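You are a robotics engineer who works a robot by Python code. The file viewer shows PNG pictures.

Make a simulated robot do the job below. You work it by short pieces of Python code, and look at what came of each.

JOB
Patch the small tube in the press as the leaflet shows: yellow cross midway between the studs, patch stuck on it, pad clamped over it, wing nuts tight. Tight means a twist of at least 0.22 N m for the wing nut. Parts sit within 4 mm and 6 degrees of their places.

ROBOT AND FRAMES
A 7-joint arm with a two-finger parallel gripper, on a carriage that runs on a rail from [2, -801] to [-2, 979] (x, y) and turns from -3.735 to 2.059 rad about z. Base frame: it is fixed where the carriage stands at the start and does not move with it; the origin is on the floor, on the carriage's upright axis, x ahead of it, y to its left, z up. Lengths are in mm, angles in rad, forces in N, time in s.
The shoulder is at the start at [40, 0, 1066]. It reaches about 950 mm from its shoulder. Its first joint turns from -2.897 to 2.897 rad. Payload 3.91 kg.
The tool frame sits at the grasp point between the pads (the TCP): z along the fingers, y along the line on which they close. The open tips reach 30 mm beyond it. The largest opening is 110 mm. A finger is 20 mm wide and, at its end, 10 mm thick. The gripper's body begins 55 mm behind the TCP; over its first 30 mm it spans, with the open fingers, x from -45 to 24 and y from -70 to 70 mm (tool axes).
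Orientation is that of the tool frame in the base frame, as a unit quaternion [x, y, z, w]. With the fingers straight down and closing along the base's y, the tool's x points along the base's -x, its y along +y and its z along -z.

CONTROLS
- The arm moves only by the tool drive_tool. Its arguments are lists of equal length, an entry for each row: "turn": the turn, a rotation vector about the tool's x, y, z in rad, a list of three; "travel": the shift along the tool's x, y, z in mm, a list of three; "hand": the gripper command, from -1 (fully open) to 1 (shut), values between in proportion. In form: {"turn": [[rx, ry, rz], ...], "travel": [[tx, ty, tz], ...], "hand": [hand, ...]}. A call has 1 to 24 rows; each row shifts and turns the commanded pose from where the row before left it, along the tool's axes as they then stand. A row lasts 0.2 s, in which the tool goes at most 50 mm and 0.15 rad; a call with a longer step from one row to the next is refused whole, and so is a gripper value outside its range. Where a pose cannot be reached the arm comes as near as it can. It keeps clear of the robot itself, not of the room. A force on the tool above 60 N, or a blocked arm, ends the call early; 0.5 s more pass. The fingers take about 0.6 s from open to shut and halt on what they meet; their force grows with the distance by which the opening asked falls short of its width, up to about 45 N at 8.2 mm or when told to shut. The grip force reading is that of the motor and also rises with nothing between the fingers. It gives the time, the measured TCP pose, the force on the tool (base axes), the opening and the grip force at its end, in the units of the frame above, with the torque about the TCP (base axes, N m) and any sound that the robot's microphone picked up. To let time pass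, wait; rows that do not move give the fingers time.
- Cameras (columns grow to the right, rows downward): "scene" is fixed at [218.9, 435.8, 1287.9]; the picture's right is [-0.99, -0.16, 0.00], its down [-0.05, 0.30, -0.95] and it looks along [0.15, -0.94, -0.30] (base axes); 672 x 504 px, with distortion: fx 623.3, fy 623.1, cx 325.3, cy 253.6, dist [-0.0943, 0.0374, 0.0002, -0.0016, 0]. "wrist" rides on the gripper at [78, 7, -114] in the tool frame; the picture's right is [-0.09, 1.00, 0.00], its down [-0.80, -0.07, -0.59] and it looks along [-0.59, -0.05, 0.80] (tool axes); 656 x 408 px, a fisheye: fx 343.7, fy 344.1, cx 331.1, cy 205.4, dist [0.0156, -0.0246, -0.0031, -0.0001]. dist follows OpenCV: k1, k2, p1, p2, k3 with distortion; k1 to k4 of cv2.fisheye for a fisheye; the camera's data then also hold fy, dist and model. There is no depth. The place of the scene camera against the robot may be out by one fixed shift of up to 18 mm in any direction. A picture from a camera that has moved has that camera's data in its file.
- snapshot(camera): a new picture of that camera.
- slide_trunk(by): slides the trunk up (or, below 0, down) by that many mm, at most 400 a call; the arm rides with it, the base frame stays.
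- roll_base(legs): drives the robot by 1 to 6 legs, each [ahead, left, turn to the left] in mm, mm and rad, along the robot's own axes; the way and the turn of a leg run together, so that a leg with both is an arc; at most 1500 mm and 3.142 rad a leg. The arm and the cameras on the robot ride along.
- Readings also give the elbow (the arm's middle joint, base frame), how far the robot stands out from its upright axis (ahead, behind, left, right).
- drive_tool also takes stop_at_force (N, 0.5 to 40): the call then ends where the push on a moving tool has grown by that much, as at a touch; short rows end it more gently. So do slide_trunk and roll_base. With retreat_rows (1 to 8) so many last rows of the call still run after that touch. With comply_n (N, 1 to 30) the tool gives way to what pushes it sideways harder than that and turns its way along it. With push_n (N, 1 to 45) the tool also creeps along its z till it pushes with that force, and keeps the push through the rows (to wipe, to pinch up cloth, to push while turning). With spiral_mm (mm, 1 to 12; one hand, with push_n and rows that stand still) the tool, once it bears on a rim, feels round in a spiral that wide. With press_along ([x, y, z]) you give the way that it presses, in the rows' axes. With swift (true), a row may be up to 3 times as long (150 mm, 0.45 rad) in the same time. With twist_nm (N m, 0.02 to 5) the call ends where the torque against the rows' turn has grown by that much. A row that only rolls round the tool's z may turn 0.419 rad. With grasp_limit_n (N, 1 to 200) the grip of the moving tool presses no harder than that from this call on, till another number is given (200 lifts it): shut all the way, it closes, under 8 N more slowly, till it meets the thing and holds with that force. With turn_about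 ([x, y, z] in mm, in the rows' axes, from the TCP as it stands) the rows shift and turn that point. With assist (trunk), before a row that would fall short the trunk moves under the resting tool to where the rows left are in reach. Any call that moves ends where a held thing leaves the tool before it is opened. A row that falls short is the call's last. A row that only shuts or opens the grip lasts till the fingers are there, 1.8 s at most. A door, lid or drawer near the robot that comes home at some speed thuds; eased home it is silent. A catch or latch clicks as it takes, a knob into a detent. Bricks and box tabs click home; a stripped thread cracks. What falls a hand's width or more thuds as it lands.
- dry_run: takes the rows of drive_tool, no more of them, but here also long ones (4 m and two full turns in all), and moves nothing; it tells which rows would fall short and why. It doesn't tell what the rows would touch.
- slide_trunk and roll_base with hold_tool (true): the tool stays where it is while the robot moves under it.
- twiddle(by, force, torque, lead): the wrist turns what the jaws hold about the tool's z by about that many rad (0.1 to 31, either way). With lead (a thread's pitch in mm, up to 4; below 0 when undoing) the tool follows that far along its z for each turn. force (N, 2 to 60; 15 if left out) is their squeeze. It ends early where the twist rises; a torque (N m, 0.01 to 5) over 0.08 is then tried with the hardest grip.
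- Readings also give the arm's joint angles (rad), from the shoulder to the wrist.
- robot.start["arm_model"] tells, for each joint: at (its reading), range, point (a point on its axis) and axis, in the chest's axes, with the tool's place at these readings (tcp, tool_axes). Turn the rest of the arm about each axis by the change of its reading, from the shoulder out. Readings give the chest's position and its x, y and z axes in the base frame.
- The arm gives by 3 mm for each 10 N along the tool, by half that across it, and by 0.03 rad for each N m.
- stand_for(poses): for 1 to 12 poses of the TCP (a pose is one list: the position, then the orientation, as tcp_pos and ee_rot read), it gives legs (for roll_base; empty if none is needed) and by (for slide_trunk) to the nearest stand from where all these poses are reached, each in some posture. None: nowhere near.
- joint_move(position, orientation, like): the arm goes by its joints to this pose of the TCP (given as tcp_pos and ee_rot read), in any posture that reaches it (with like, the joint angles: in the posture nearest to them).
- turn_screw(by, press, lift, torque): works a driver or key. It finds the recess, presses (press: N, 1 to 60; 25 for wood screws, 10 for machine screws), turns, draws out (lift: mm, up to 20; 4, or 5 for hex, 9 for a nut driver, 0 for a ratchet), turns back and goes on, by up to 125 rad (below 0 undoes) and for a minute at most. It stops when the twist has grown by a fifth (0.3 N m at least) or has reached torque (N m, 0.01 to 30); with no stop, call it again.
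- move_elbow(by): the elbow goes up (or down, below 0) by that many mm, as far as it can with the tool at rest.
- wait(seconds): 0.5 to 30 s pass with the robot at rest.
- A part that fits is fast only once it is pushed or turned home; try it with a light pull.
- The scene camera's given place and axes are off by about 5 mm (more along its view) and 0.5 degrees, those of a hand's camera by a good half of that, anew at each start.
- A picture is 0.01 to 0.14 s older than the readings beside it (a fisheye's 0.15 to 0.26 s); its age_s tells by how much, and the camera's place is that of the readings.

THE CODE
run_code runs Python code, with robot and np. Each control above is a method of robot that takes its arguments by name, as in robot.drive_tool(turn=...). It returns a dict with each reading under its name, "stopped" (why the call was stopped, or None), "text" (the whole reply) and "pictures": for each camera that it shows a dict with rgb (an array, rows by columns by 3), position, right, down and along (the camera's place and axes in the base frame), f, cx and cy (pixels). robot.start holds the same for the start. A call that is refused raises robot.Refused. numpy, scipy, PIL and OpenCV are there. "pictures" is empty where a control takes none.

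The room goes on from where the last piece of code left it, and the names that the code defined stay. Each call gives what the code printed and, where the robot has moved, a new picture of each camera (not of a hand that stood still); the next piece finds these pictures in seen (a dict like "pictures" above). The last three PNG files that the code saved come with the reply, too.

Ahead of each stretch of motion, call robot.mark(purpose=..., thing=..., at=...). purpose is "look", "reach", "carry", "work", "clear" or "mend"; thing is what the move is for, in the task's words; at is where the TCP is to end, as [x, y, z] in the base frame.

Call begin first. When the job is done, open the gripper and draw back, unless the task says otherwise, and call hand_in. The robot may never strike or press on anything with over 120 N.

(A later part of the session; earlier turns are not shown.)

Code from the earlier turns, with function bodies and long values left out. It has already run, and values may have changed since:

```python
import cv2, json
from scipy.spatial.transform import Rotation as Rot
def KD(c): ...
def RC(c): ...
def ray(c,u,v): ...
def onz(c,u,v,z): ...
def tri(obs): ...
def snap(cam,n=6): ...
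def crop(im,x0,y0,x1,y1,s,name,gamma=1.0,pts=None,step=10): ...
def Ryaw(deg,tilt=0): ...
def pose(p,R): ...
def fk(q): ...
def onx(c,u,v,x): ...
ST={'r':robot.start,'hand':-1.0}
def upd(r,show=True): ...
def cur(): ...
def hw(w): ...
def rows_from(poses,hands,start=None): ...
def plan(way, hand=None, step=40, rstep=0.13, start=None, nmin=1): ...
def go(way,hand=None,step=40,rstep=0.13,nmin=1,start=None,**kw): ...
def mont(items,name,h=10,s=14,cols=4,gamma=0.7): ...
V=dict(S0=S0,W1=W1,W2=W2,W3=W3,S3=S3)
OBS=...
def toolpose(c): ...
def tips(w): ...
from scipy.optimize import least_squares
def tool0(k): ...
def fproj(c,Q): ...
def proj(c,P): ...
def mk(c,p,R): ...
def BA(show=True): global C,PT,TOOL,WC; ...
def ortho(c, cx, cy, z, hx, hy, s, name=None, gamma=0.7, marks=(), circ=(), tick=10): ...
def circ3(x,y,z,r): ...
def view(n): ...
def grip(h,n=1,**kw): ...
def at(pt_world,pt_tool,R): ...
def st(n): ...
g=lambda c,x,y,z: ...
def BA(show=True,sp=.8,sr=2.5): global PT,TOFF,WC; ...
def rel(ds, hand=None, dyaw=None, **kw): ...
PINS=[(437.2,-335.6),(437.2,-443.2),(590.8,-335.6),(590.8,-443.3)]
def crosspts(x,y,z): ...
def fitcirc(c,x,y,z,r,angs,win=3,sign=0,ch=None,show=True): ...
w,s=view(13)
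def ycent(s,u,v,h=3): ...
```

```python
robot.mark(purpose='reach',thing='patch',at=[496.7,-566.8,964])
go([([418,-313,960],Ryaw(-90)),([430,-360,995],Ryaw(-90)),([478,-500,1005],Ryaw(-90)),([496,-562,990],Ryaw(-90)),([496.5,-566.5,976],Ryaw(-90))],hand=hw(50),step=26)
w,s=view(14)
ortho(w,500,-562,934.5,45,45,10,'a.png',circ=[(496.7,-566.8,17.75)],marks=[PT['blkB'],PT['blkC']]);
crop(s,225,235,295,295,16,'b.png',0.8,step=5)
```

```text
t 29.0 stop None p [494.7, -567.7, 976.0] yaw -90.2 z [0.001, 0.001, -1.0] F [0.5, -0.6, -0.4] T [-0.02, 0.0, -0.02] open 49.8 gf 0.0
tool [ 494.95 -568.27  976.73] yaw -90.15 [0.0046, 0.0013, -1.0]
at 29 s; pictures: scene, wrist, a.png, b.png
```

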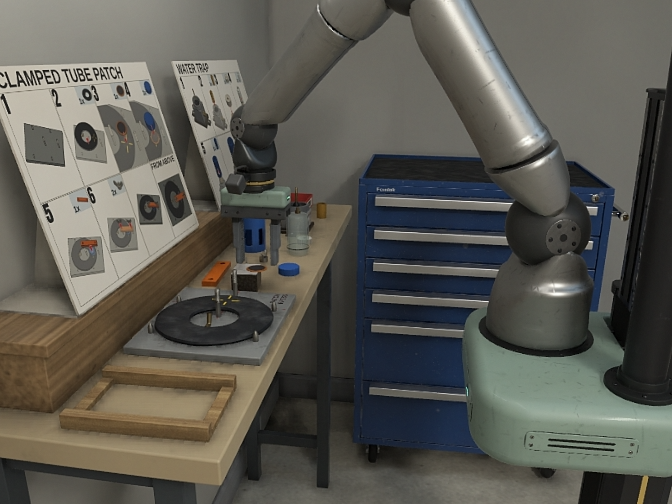

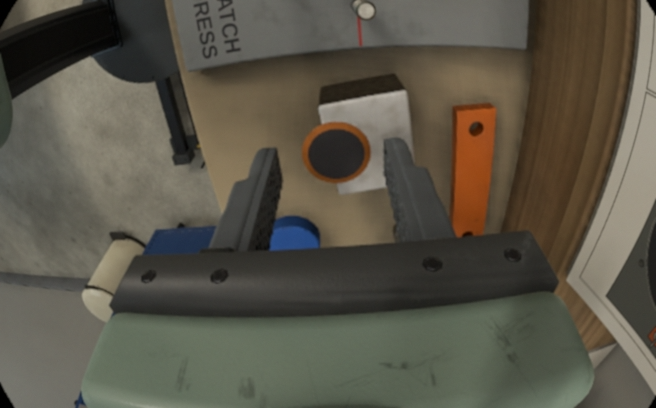

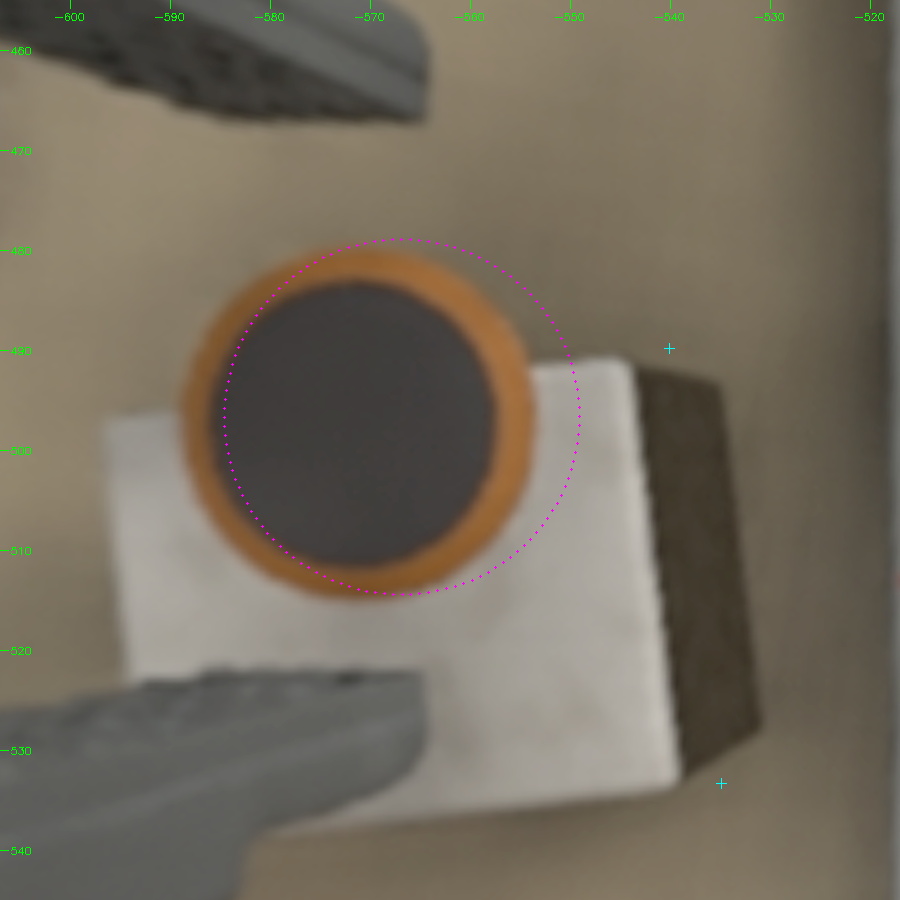

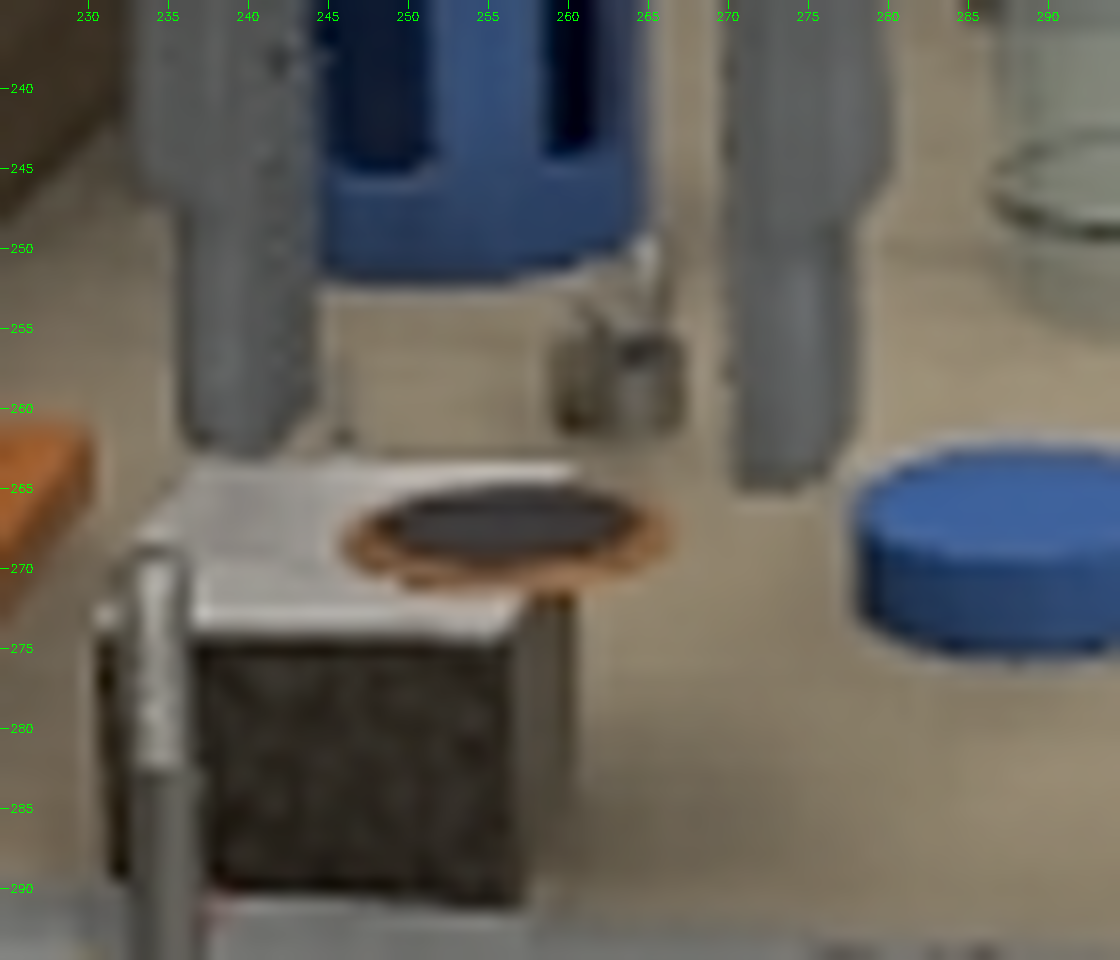

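```python
w=C['W14']
OR=[1,0,-1]
def patchc(k,x,y,z=935.5):
    q=fitcirc(C[k],x,y,z,14.2,np.arange(0,360,6),sign=1,ch=OR,win=2.5);return tuple(proj(C[k],[q[0],q[1],z])[0])
OBS['patch']={'W1':patchc('W1',497,-567),'W2':patchc('W2',497,-567),'W14':patchc('W14',497.3,-571),'S0':(256.2,267.3)}
cand={'top2':(367,10.5),'blkB':g(w,533.6,-538.7,934.5),'blkC':g(w,490.7,-544.2,934.5),'hole1':(476,128.3),'pFL':(526.5,48)}
mont([(k,w,*v) for k,v in cand.items()]+[('pFR',w,188,71),('pFR',C['W1'],440,1)],'a.png')
```

```text
circle [ 496.89 -566.86   14.34] med res 0.06 60
circle [ 496.87 -566.55   14.25] med res 0.07 60
circle [ 497.5  -571.13   14.41] med res 0.05 60
at 29 s; pictures: a.png
```

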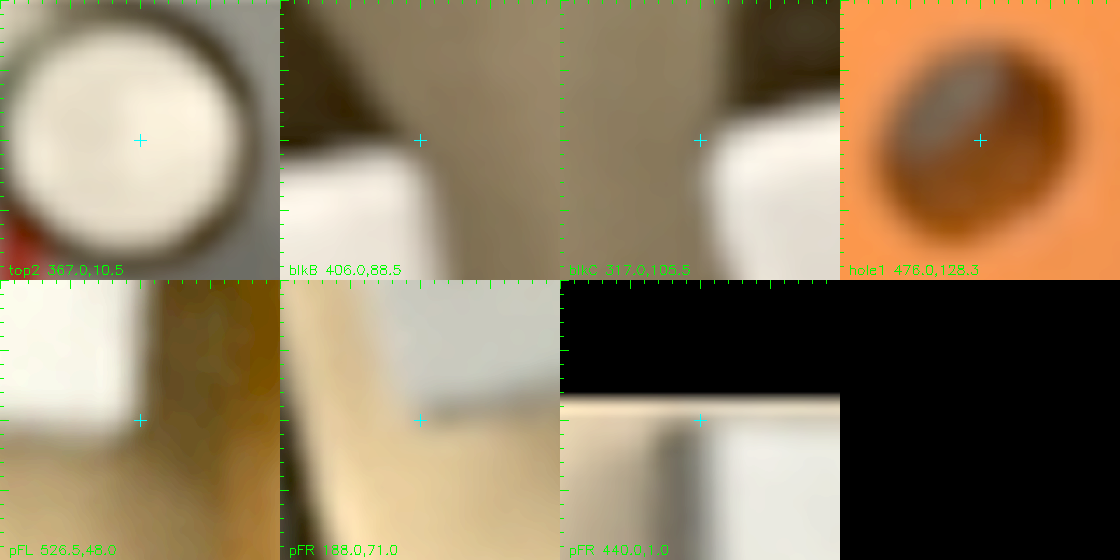

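```python
for k,v in {'top2':(366.0,10.2),'blkB':(405.9,88.5),'blkC':(317.3,104.7),'hole1':(475.9,128.3),'pFL':(526.1,49.3)}.items(): OBS[k]['W14']=v
BA(True,sp=1.1)
def intool(n,P): p,R=TOOL['W%d'%n];return R.T@(np.array(P)-p)
print(TOOL['W14'][0],intool(14,PT['patch']),TOOL['W14'][1][:,2].round(4).tolist())
for k in('W1','W2','W14'): fitcirc(C[k],*PT['patch'][:2],934,17.7,np.arange(0,360,6),sign=-1,ch=OR,win=2)
```

```text
cost 41.76265842900327 wrist [ 1.21  0.58 -2.11 -0.84 -1.58  0.81] scene [  0.47 -14.3    1.03   5.4    4.62  -2.75] tool [ 1.19 -0.43  0.    1.73  0.72  0.18]
W1 [ 0.31  0.45 -0.98 -0.32  0.9   0.68]
W2 [-0.53  0.33 -0.73  0.11 -1.16 -0.26]
W3 [-0.46 -0.92 -0.52 -0.56  0.49 -0.97]
W4 [ 0.72  0.01  0.55  0.11 -0.04 -0.14]
W6 [-1.22 -0.22 -0.14 -0.04  0.13  0.09]
W7 [ 1.55 -0.74  0.23 -0.83 -0.35  2.89]
W8 [ 0.7  -1.69  0.03  0.02  0.01  0.2 ]
W10 [-0.34  0.89  1.2  -0.2   1.92 -2.37]
W14 [-0.5   2.79  0.4   1.05 -1.63  0.03]
redx [ 513.85 -451.51  910.88] {'W1': [-0.2, -0.2], 'W2': [0.2, 0.1], 'W3': [-0.2, 0.1], 'S0': [0.0, 0.0]}
top1 [ 514.02 -407.79  954.88] {'W1': [-0.1, 0.3], 'W2': [0.1, -0.2], 'W3': [-0.6, -0.2], 'S0': [-0.4, -0.0], 'W7': [-0.0, -0.2], 'W10': [0.0, -0.0]}
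top2 [ 513.79 -495.04  955.22] {'W1': [0.2, 0.2], 'W2': [-0.3, -0.4], 'S0': [-0.2, 0.1], 'W10': [0.3, -0.1], 'W14': [-0.1, 0.0]}
redendx [ 606.94 -451.74  910.15] {'W2': [0.1, 0.0], 'W3': [0.2, 0.1], 'W10': [-0.1, 0.2]}
redendy [ 513.77 -399.86  910.7 ] {'W2': [0.0, -0.2], 'W3': [0.2, 0.1], 'W7': [0.1, 0.2], 'W8': [0.0, -0.0], 'W10': [-0.0, -0.0]}
pNR [ 418.04 -286.67  909.93] {'W1': [0.1, -0.1], 'W2': [-0.1, 0.4], 'S0': [0.5, 0.0]}
pFL [ 610.07 -518.13  910.9 ] {'W1': [0.1, -0.2], 'W2': [-0.3, 0.2], 'W3': [0.1, -0.2], 'W14': [0.1, -0.1]}
hole1 [ 582.37 -569.37  908.66] {'W1': [0.0, 0.1], 'S0': [-0.0, 0.0], 'W14': [-0.0, 0.0]}
hole2 [ 588.35 -656.42  908.67] {'W1': [-0.1, -0.1], 'W2': [0.1, 0.2], 'S0': [0.1, -0.0]}
ycross [ 568.41 -138.23  926.  ] {'W2': [0.0, -0.0], 'W3': [-0.0, 0.0], 'S0': [0.0, 0.0]}
blkA [ 539.84 -589.08  933.11] {'W1': [-0.1, 0.1], 'W2': [0.2, -0.1], 'S0': [0.2, -0.1]}
blkB [ 532.97 -535.18  933.72] {'W1': [0.2, -0.1], 'W2': [0.2, -0.2], 'W14': [0.2, 0.3]}
blkC [ 489.68 -540.69  932.05] {'W1': [-0.1, 0.0], 'W2': [-0.1, 0.3], 'S0': [0.1, 0.2], 'W10': [-0.1, 0.1], 'W14': [-0.2, -0.1]}
pinNR [ 436.95 -336.28  925.88] {'W7': [-0.1, -0.0], 'W2': [0.0, -0.0], 'S0': [-0.3, 0.1], 'W8': [0.0, 0.0]}
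redend0 [ 421.32 -451.65  910.55] {'W7': [0.2, 0.0], 'W1': [-0.1, 0.1], 'W10': [-0.3, -0.1]}
cross [ 511.34 -448.97  920.06] {'W10': [0.0, -0.0], 'S10': [0.0, -0.0]}
patch [ 496.58 -567.31  935.28] {'W1': [0.0, -0.0], 'W2': [-0.3, 0.0], 'W14': [0.1, -0.1], 'S0': [0.1, 0.0]}
[[0.4, -0.4], [0.5, 0.2], [-0.4, -0.3], [0.4, -0.5], [-0.4, 1.2], [-0.2, -0.3], [-0.4, 1.8]] [[0.2, -0.7], [0.5, 0.0], [-0.3, -0.8], [0.2, 0.1], [-1.1, 0.3], [-0.3, -0.0]]
[ 494.03 -564.28  977.13] [-3.16  2.37 41.85] [0.0045, 0.0031, -1.0]
circle [ 496.66 -567.23   17.85] med res 0.10 60
circle [ 496.68 -567.55   17.79] med res 0.12 60
circle [ 496.41 -567.52   17.74] med res 0.06 60
at 29 s; pictures: none, as the robot has not moved
```

```python
def relt(ds,hand=None,turns=None,**kw):
    h=ST['hand'] if hand is None else hand
    hs=h if isinstance(h,list) else [h]*len(ds)
    r=robot.drive_tool(turn=[list(map(float,x)) for x in turns] if turns is not None else [[0,0,0]]*len(ds),travel=[list(map(float,d)) for d in ds],hand=hs,**kw);ST['hand']=hs[-1];return upd(r)
r=relt([[-2,1.5,4],[-1.1,.9,4],[0,0,3]]+[[0,0,.7]]*9,hand=hw(44),stop_at_force=2.5)
w,s=view(15)
def patch_in_tool(n,zt,x=0,y=0,r=14.25,sign=1):
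    c=mk(V['W%d'%n],WC['position'],RC(WC)); return fitcirc(c,x,y,zt,r,np.arange(0,360,6),sign=sign,ch=OR,win=3)
patch_in_tool(15,27.5)
crop(s,225,235,295,295,16,'b.png',0.8,step=5);crop(w,250,105,410,205,8,'a.png',0.7)
```

```text
t 31.2 stop stopped in row 9: the force on the tool changed by as much as was asked; the commanded pose now lies on the row's line, as far along as the tool got p [498.5, -570.1, 965.0] yaw -90.2 z [0.001, 0.001, -1.0] F [0.1, 1.0, -0.3] T [-0.01, 0.03, -0.02] open 43.5 gf 0.2
tool [ 498.93 -570.69  965.56] yaw -90.23 [0.0034, 0.0007, -1.0]
circle [ 2.58 -0.75 14.23] med res 0.03 60
at 31 s; pictures: scene, wrist, b.png, a.png
```

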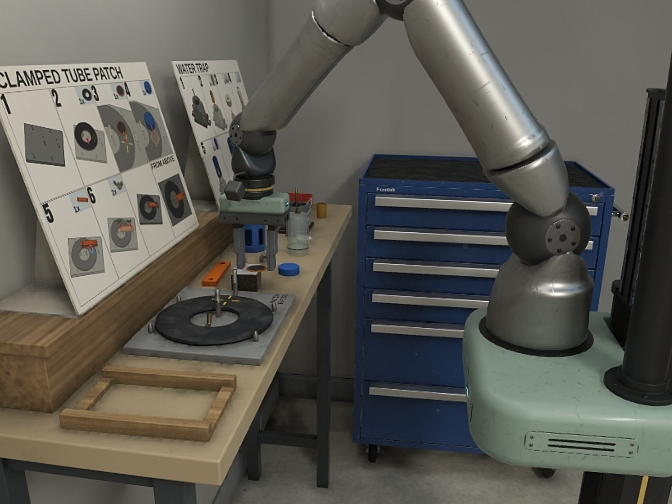

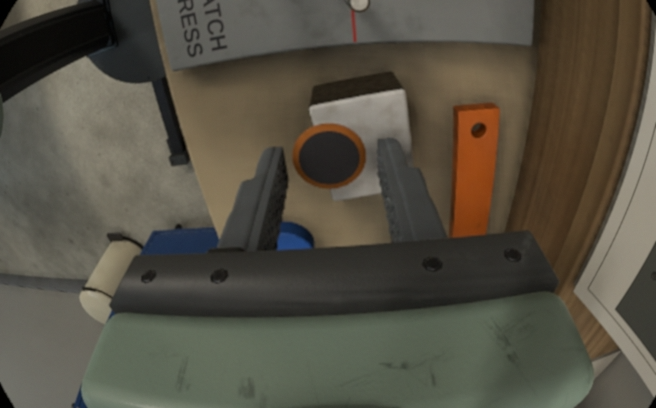

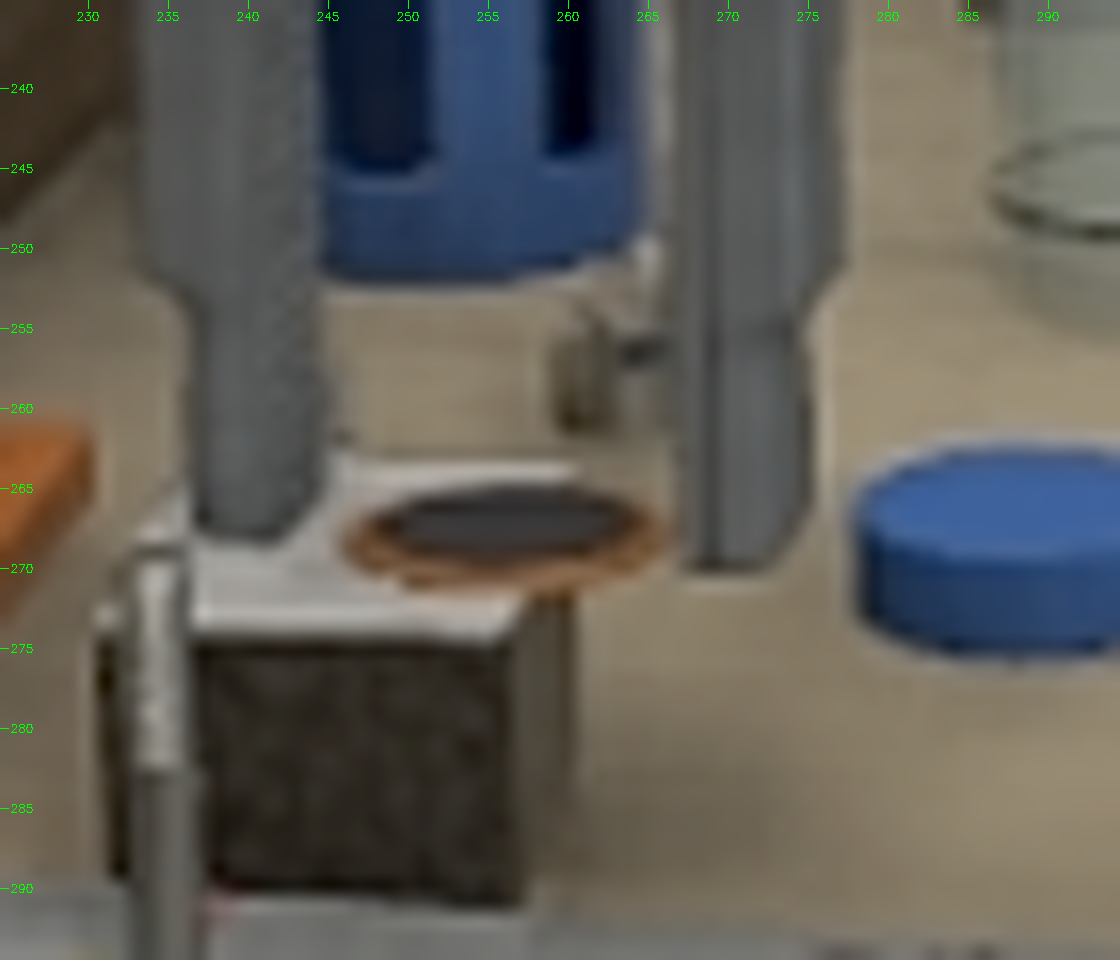

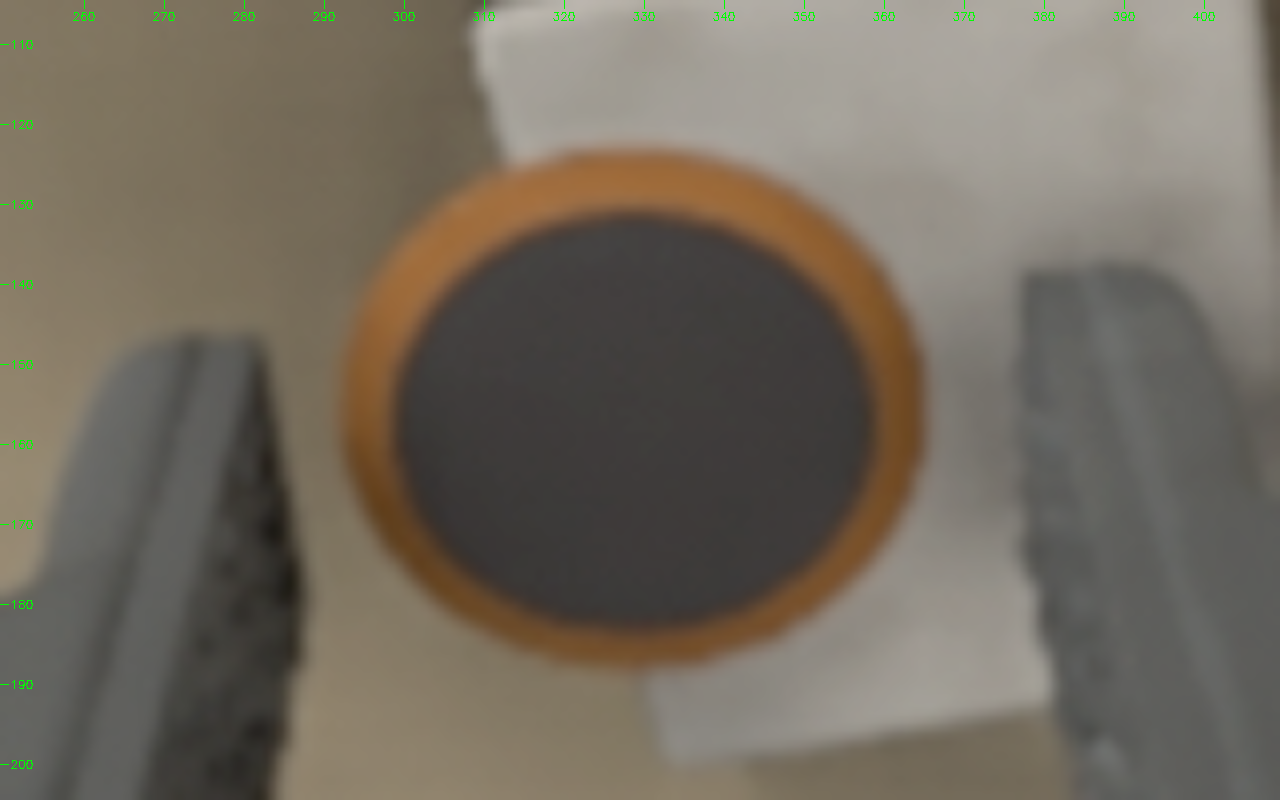

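```python
def track(src,dst,names,hw_=5,search=4.5,res=.2):
    # match landmarks by plane-rectified templates; returns pixel in dst
    out={}
    for n in names:
        if src not in OBS[n]: continue
        P=onz(C[src],*OBS[n][src],PT[n][2])
        def samp(c,h):
            a=np.arange(-h,h+1e-6,res);Y,X=np.meshgrid(a,a);uv=proj(c,np.c_[P[0]+X.ravel(),P[1]+Y.ravel(),np.full(X.size,P[2])]).reshape(*X.shape,2).astype(np.float32)
            return cv2.remap(c['rgb'].astype(np.float32),uv[...,0],uv[...,1],cv2.INTER_CUBIC,borderMode=cv2.BORDER_REPLICATE)
        m=cv2.matchTemplate(samp(C[dst],hw_+search),samp(C[src],hw_),cv2.TM_CCOEFF_NORMED);i,j=np.unravel_index(m.argmax(),m.shape)
        d=np.array([i*res-search,j*res-search,0]);out[n]=tuple(proj(C[dst],P+d)[0]);print(n,d,'%.2f'%m.max(),np.round(out[n],1))
    return out
for k,v in track('W14','W15',['blkB','blkC','hole1','pFL']).items(): OBS[k]['W15']=v
OBS['patch']['W15']=patchc('W15',498,-570)
BA(False,sp=1.1)
print(TOOL['W14'][0],TOOL['W15'][0],intool(15,PT['patch']),intool(15,PT['blkB']),intool(15,PT['blkC']))
p,R=TOOL['W15'];print(proj(C['S15'],[p+R@[10,25,30],p+R@[10,-25,30]]))
r=robot.wait(seconds=0.5) if False else None
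```

```text
blkB [ 1.7 -2.3  0. ] 0.99 [404.   87.5]
blkC [ 1.5 -2.3  0. ] 1.00 [308.  105.4]
hole1 [ 1.3 -2.1  0. ] 0.99 [478.3 129.5]
pFL [ 1.1 -2.3  0. ] 0.99 [531.4  45.9]
circle [ 498.15 -569.48   14.48] med res 0.03 60
cost 43.75026056029255 wrist [ 1.2   0.5  -2.17 -1.24 -1.37  0.67] scene [  0.05 -14.19   1.77   6.     4.92  -2.44] tool [ 1.28 -0.7   0.    1.54  0.95  0.14]
W1 [ 0.4   0.25 -1.06 -0.35  0.98  0.82]
W2 [-0.5   0.3  -0.74  0.02 -1.06 -0.21]
W3 [-0.53 -0.8  -0.48 -0.53  0.41 -0.99]
W4 [ 0.68  0.05  0.44  0.1  -0.05 -0.14]
W6 [-1.18 -0.25 -0.06 -0.04  0.14  0.09]
W7 [ 1.73 -1.    0.2  -0.93 -0.27  3.  ]
W8 [ 0.88 -1.95 -0.03  0.02  0.03  0.21]
W10 [-0.11  0.54  1.16 -0.32  2.34 -2.29]
W14 [-0.18  2.35  0.25  0.95 -0.75  0.32]
W15 [-0.85  0.79  0.28  0.29 -1.42 -0.56]
[ 494.08 -564.63  976.98] [ 497.39 -568.62  965.84] [ 0.83 -0.92 30.77] [33.2  35.47 32.72] [27.43 -7.97 34.03]
[[240.36 267.67]
 [268.49 269.44]]
at 31 s; pictures: none, as the robot has not moved
```

```python
PNL=[610.2,-286.7,910.5]
mont([(k,C[k],*proj(C[k],PNL)[0]) for k in('W11','W12','W13','W4','S0','W5')]+[('pin',C[k],*proj(C[k],[590.6,-336.3,926])[0]) for k in('W11','W8','W3','W2','S0','W4')],'a.png')
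```

```text
at 31 s; pictures: a.png
```

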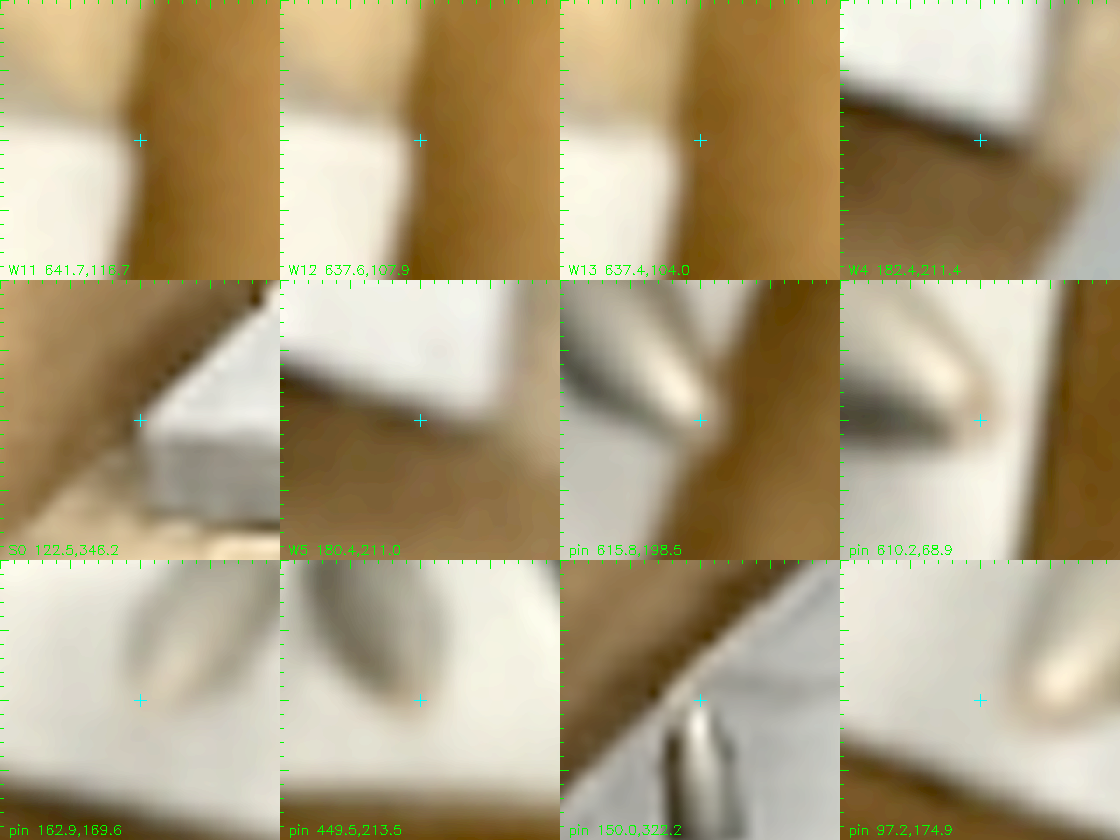

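```python
OBS['pNL']={'W11':(641.3,116.2),'W4':(186.4,211.2),'S0':(122.3,346.8)}
OBS['pinNL']={'W11':(616.6,199.0),'W8':(610.3,68.9),'W3':(164.2,169.4),'W2':(449.1,213.5),'S0':(149.8,322.2),'W4':(101.6,175.0)}
OBS['pinNR']['W11']=(376.2,218.9);OBS['pNR']['W11']=(329.3,113.3)
BA(False,sp=1.1)
for n in(11,8): p,R=TOOL['W%d'%n];print(n,'tip',p+R@[0,28,30])
print([(k,round(PT[k][2],2)) for k in('pNL','pNR','pFL','redx','redendy','redend0','blkA','blkB','blkC','patch')])
print(intool(15,PT['patch']),TOOL['W15'][0])
```

```text
cost 54.99871098638602 wrist [ 1.33  0.37 -2.43 -1.77 -1.34  0.09] scene [ -0.99 -14.05   2.05   6.19   5.04  -1.38] tool [ 1.44 -0.61  0.    2.86  0.92 -0.43]
W1 [ 0.51  0.64 -0.86  0.44  1.07  0.5 ]
W2 [-0.51  0.98 -0.58  0.66 -0.86 -0.38]
W3 [-0.75 -0.39 -0.42  1.09 -0.47 -1.01]
W4 [ 1.02 -1.37  0.32 -2.32 -0.19 -0.46]
W6 [-1.4  -0.27 -0.1  -0.05  0.15  0.1 ]
W7 [ 1.37 -0.56  0.33 -0.8  -0.46  2.96]
W8 [ 0.51 -1.5   0.05 -0.61  0.38  0.6 ]
W10 [-0.35  0.92  1.23 -0.27  2.2  -2.37]
W11 [ 0.91 -1.54 -0.55  0.89  1.48  1.12]
W14 [-0.29  2.66  0.32  0.89 -0.98  0.16]
W15 [-0.95  1.1   0.34  0.32 -1.62 -0.76]
11 tip [ 444.28 -309.19  911.91]
8 tip [ 481.83 -390.15  912.53]
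[('pNL', np.float64(909.48)), ('pNR', np.float64(909.94)), ('pFL', np.float64(910.84)), ('redx', np.float64(910.91)), ('redendy', np.float64(910.76)), ('redend0', np.float64(910.57)), ('blkA', np.float64(932.93)), ('blkB', np.float64(933.43)), ('blkC', np.float64(931.96)), ('patch', np.float64(935.18))]
[ 0.86 -0.94 30.71] [ 497.37 -568.16  965.89]
at 31 s; pictures: none, as the robot has not moved
```

```python
r=relt([[.7,-.8,1.8],[0,0,0],[0,0,0]]);print(r.get('mean force'))
w,s=view(16)
def loc(n,obs,sp=1.5,sr=2.5):
    k='W%d'%n;p0,R0=tool0(k);p0=p0+R0@TOFF[:3];R0=R0@Rot.from_rotvec(TOFF[3:]*1e-3).as_matrix()
    P=np.array([PT[a] for a in obs]);U=np.array(list(obs.values()))
    def cam(x):
        R=Rot.from_rotvec(x[3:]*1e-3).as_matrix()@R0;p=p0+x[:3];return p,R,mk(V[k],p+R@WC['position'],R@RC(WC))
    s=least_squares(lambda x:np.r_[x[:3]/sp,x[3:]/sr,((proj(cam(x)[2],P)-U)/.3).ravel()],np.zeros(6),loss='soft_l1',f_scale=2)
    p,R,C[k]=cam(s.x);TOOL[k]=(p,R)
    for a in obs: OBS[a][k]=obs[a]
    print('loc',p,'yaw %.2f'%np.degrees(np.arctan2(-R[0,1],R[1,1])),R[:,2].round(4).tolist(),'corr',s.x,'res',(s.fun[6:]*.3).round(1))
loc(16,track('W15','W16',['blkB','blkC','hole1','pFL']));print(intool(16,PT['patch']))
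crop(s,225,235,295,295,16,'b.png',0.8,step=5);crop(w,250,105,410,205,8,'a.png',0.7)
```

```text
t 31.8 stop None p [498.2, -570.0, 964.8] yaw -90.2 z [0.008, -0.0, -1.0] F [1.6, -1.2, 4.5] T [-0.02, -0.16, -0.04] open 43.7 gf 0.9
[2.27, -0.96, 4.57]
tool [ 498.55 -571.17  965.26] yaw -90.32 [0.01, 0.0002, -0.9999]
blkB [ 1.5 -3.1  0. ] 1.00 [404.3  87.7]
blkC [ 1.7 -2.9  0. ] 1.00 [308.4 105.5]
hole1 [ 1.5 -3.1  0. ] 0.99 [478.1 129.3]
pFL [ 1.3 -3.1  0. ] 1.00 [530.7  45.5]
loc [ 496.96 -568.    965.93] yaw -90.32 [0.0083, 0.0017, -1.0] corr [-0.98  1.73  0.68  0.56 -1.09 -0.42] res [-0.2 -0.1  0.   0.  -0.1 -0.1  0.2  0.1]
[ 0.72 -0.72 30.74]
at 32 s; pictures: scene, wrist, b.png, a.png
```

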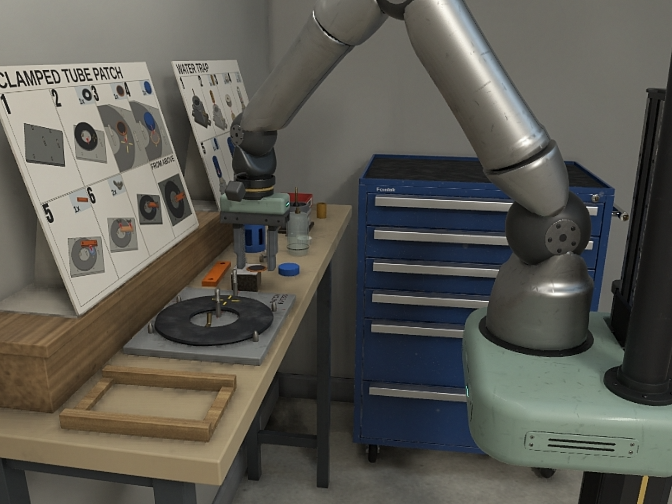

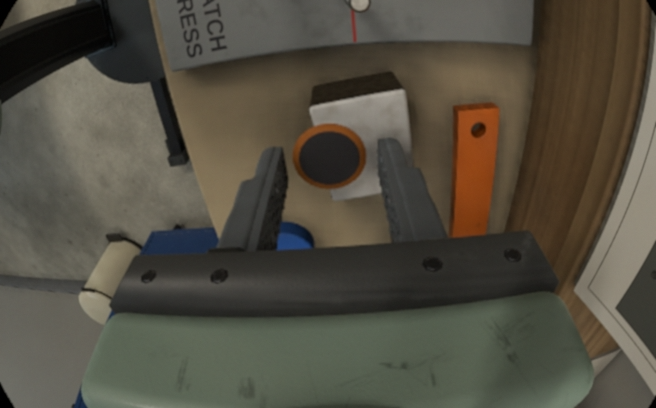

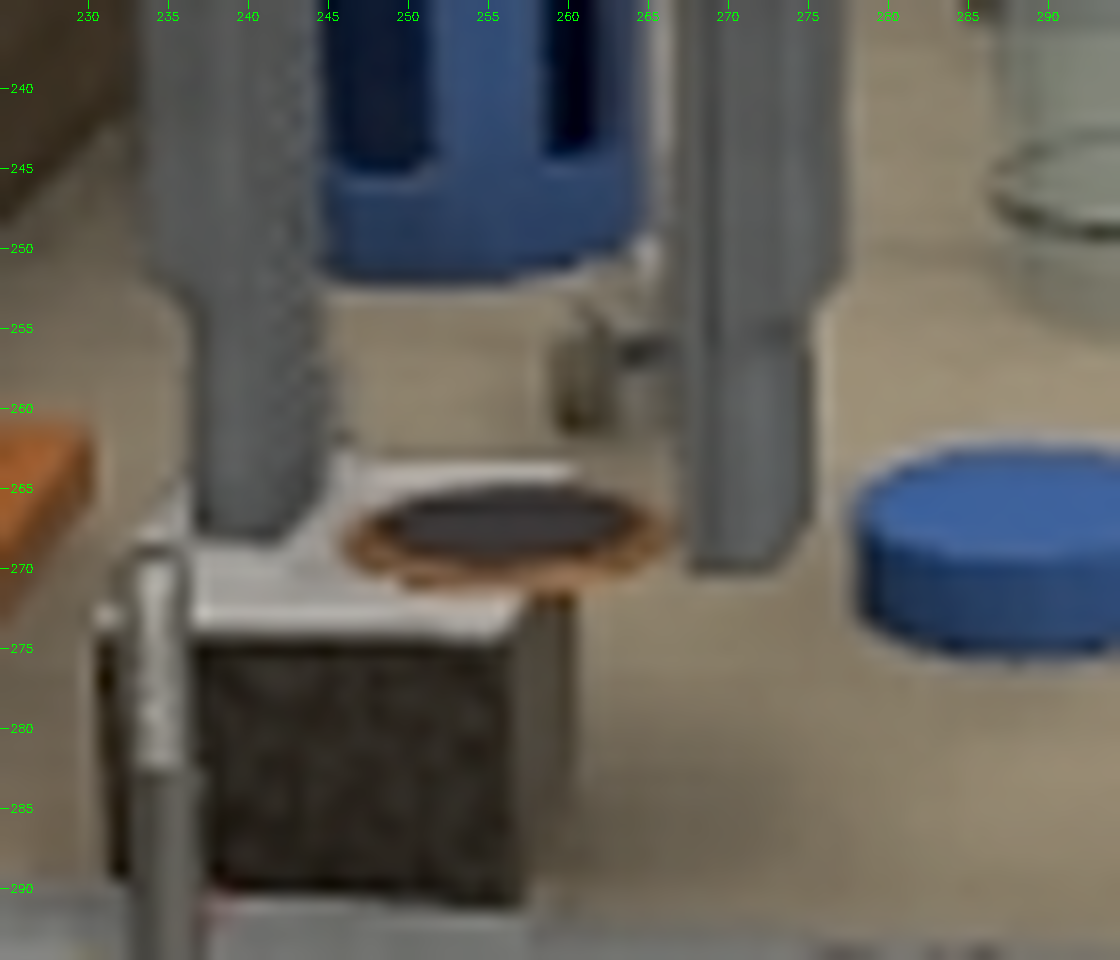

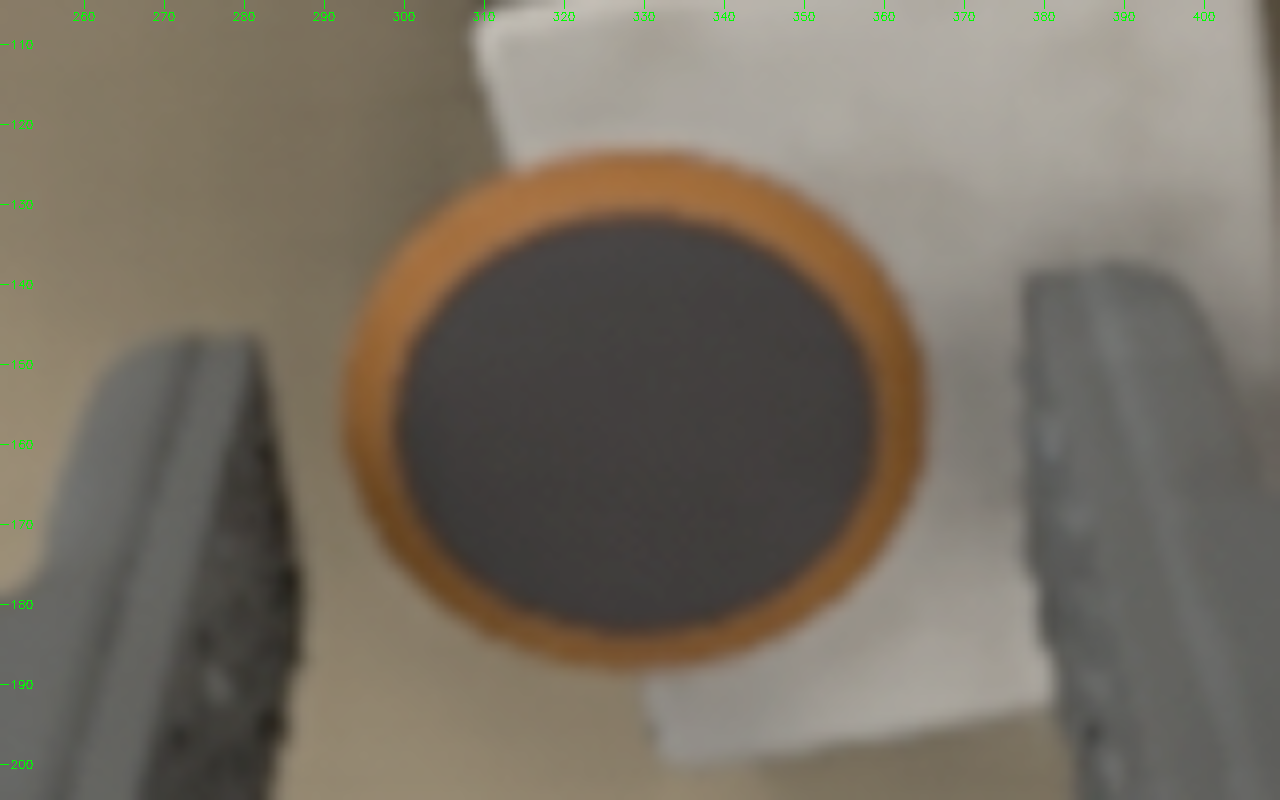

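```python
r=relt([[0,0,-1.5],[0,0,0]],hand=[hw(44),1.0],grasp_limit_n=7);print(r['text'])
w,s=view(17)
patch_in_tool(17,30.7)
crop(s,225,235,295,295,16,'b.png',0.8,step=5);crop(w,250,105,410,205,8,'a.png',0.7)
```

```text
t 33.1 stop None p [496.7, -569.9, 964.5] yaw -90.5 z [0.003, -0.003, -1.0] F [-1.3, -0.3, 2.3] T [0.0, 0.03, -0.04] open 35.2 gf 5.2
t: 33.1
tcp_pos: [496.7, -569.9, 964.5]
ee_rot: [0.71, 0.704, 0.0, 0.002]
wrist_force: [-1.3, -0.3, 2.3]
wrist_torque: [0.0, 0.03, -0.04]
opening: 35.2
gripper_force: 5.2
joint angles: [-0.209, 0.489, -0.59, 1.93, 0.361, 0.827, 1.004]
elbow: [245.4, -423.9, 1387.3]
joints allow a turn about the tool's z of: [2.618, -5.236]
trunk travel left (down, up): [-511.0, 79.0]
robot x, y, heading: [3.3, -446.7, 0.001]
stands out: [555.0, 209.0, 1634.0, 566.0]
chest position: [1.0, -444.4, 1066.9]
chest axes: [[1.0, 0.0, 0.0002], [0.0, 1.0, 0.0], [-0.0002, 0.0, 1.0]]
tool [ 497.38 -569.42  964.59] yaw -90.43 [0.0041, -0.0026, -1.0]
circle [-0.78  0.05 14.55] med res 0.05 60
at 33 s; pictures: scene, wrist, b.png, a.png
```

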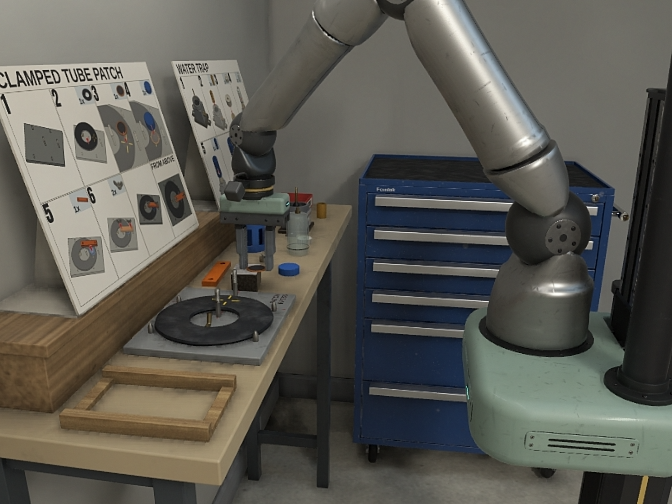

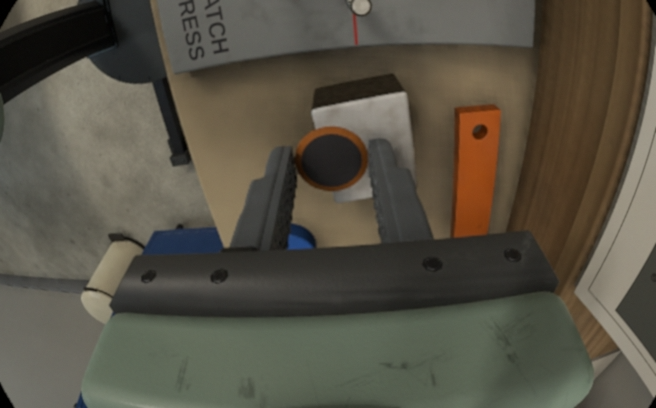

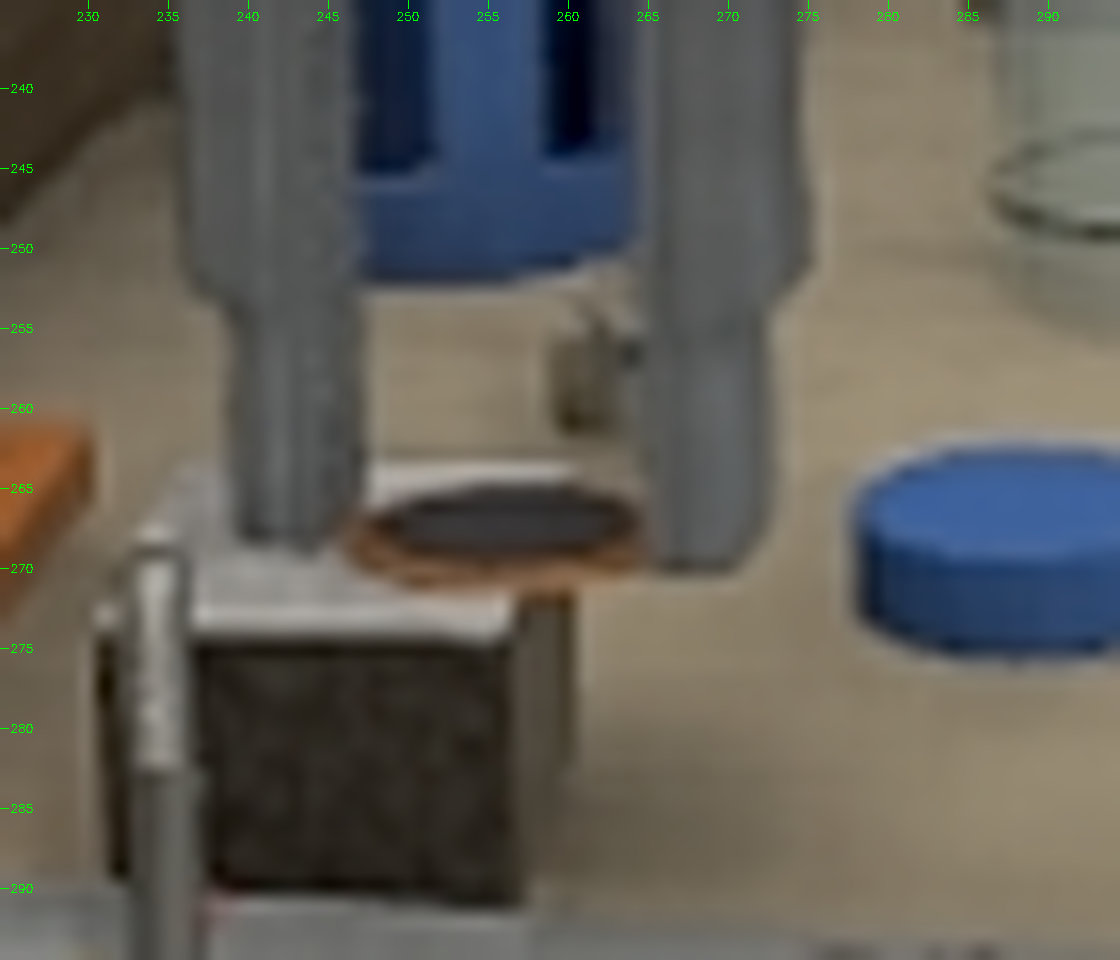

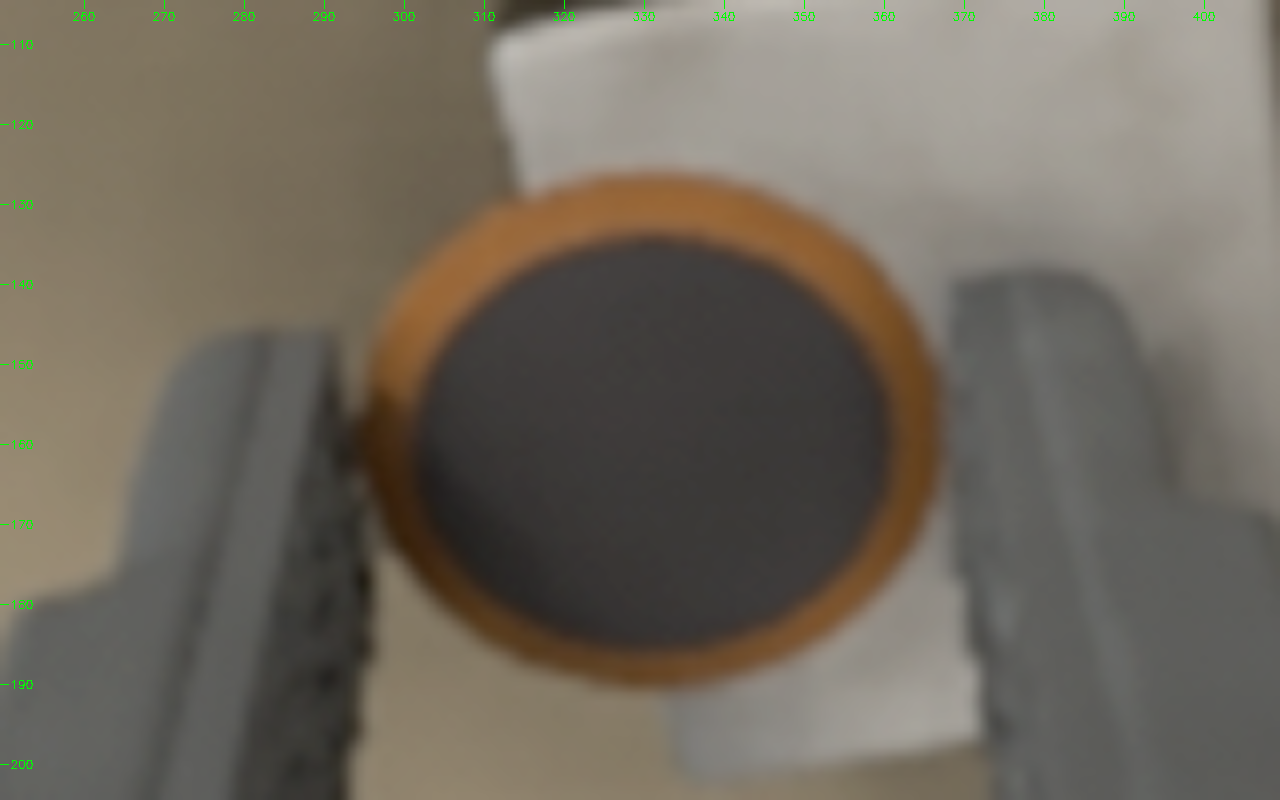

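```python
robot.mark(purpose='carry',thing='patch',at=[513.5,-450.5,951])
r=relt([[0,0,-1],[0,0,-1.5],[0,0,-2],[0,0,-3]])
w,s=view(18)
patch_in_tool(18,30.7)
crop(s,225,235,295,295,16,'b.png',0.8,step=5);crop(w,250,105,410,205,8,'a.png',0.7)
```

```text
t 34.2 stop None p [497.3, -568.9, 972.2] yaw -90.3 z [0.006, -0.003, -1.0] F [-0.2, 0.1, -0.4] T [0.02, 0.0, 0.0] open 35.0 gf 6.0
tool [ 497.69 -568.91  972.13] yaw -90.39 [0.0028, -0.0023, -1.0]
circle [-0.41  0.08 14.54] med res 0.04 60
at 34 s; pictures: scene, wrist, b.png, a.png
```

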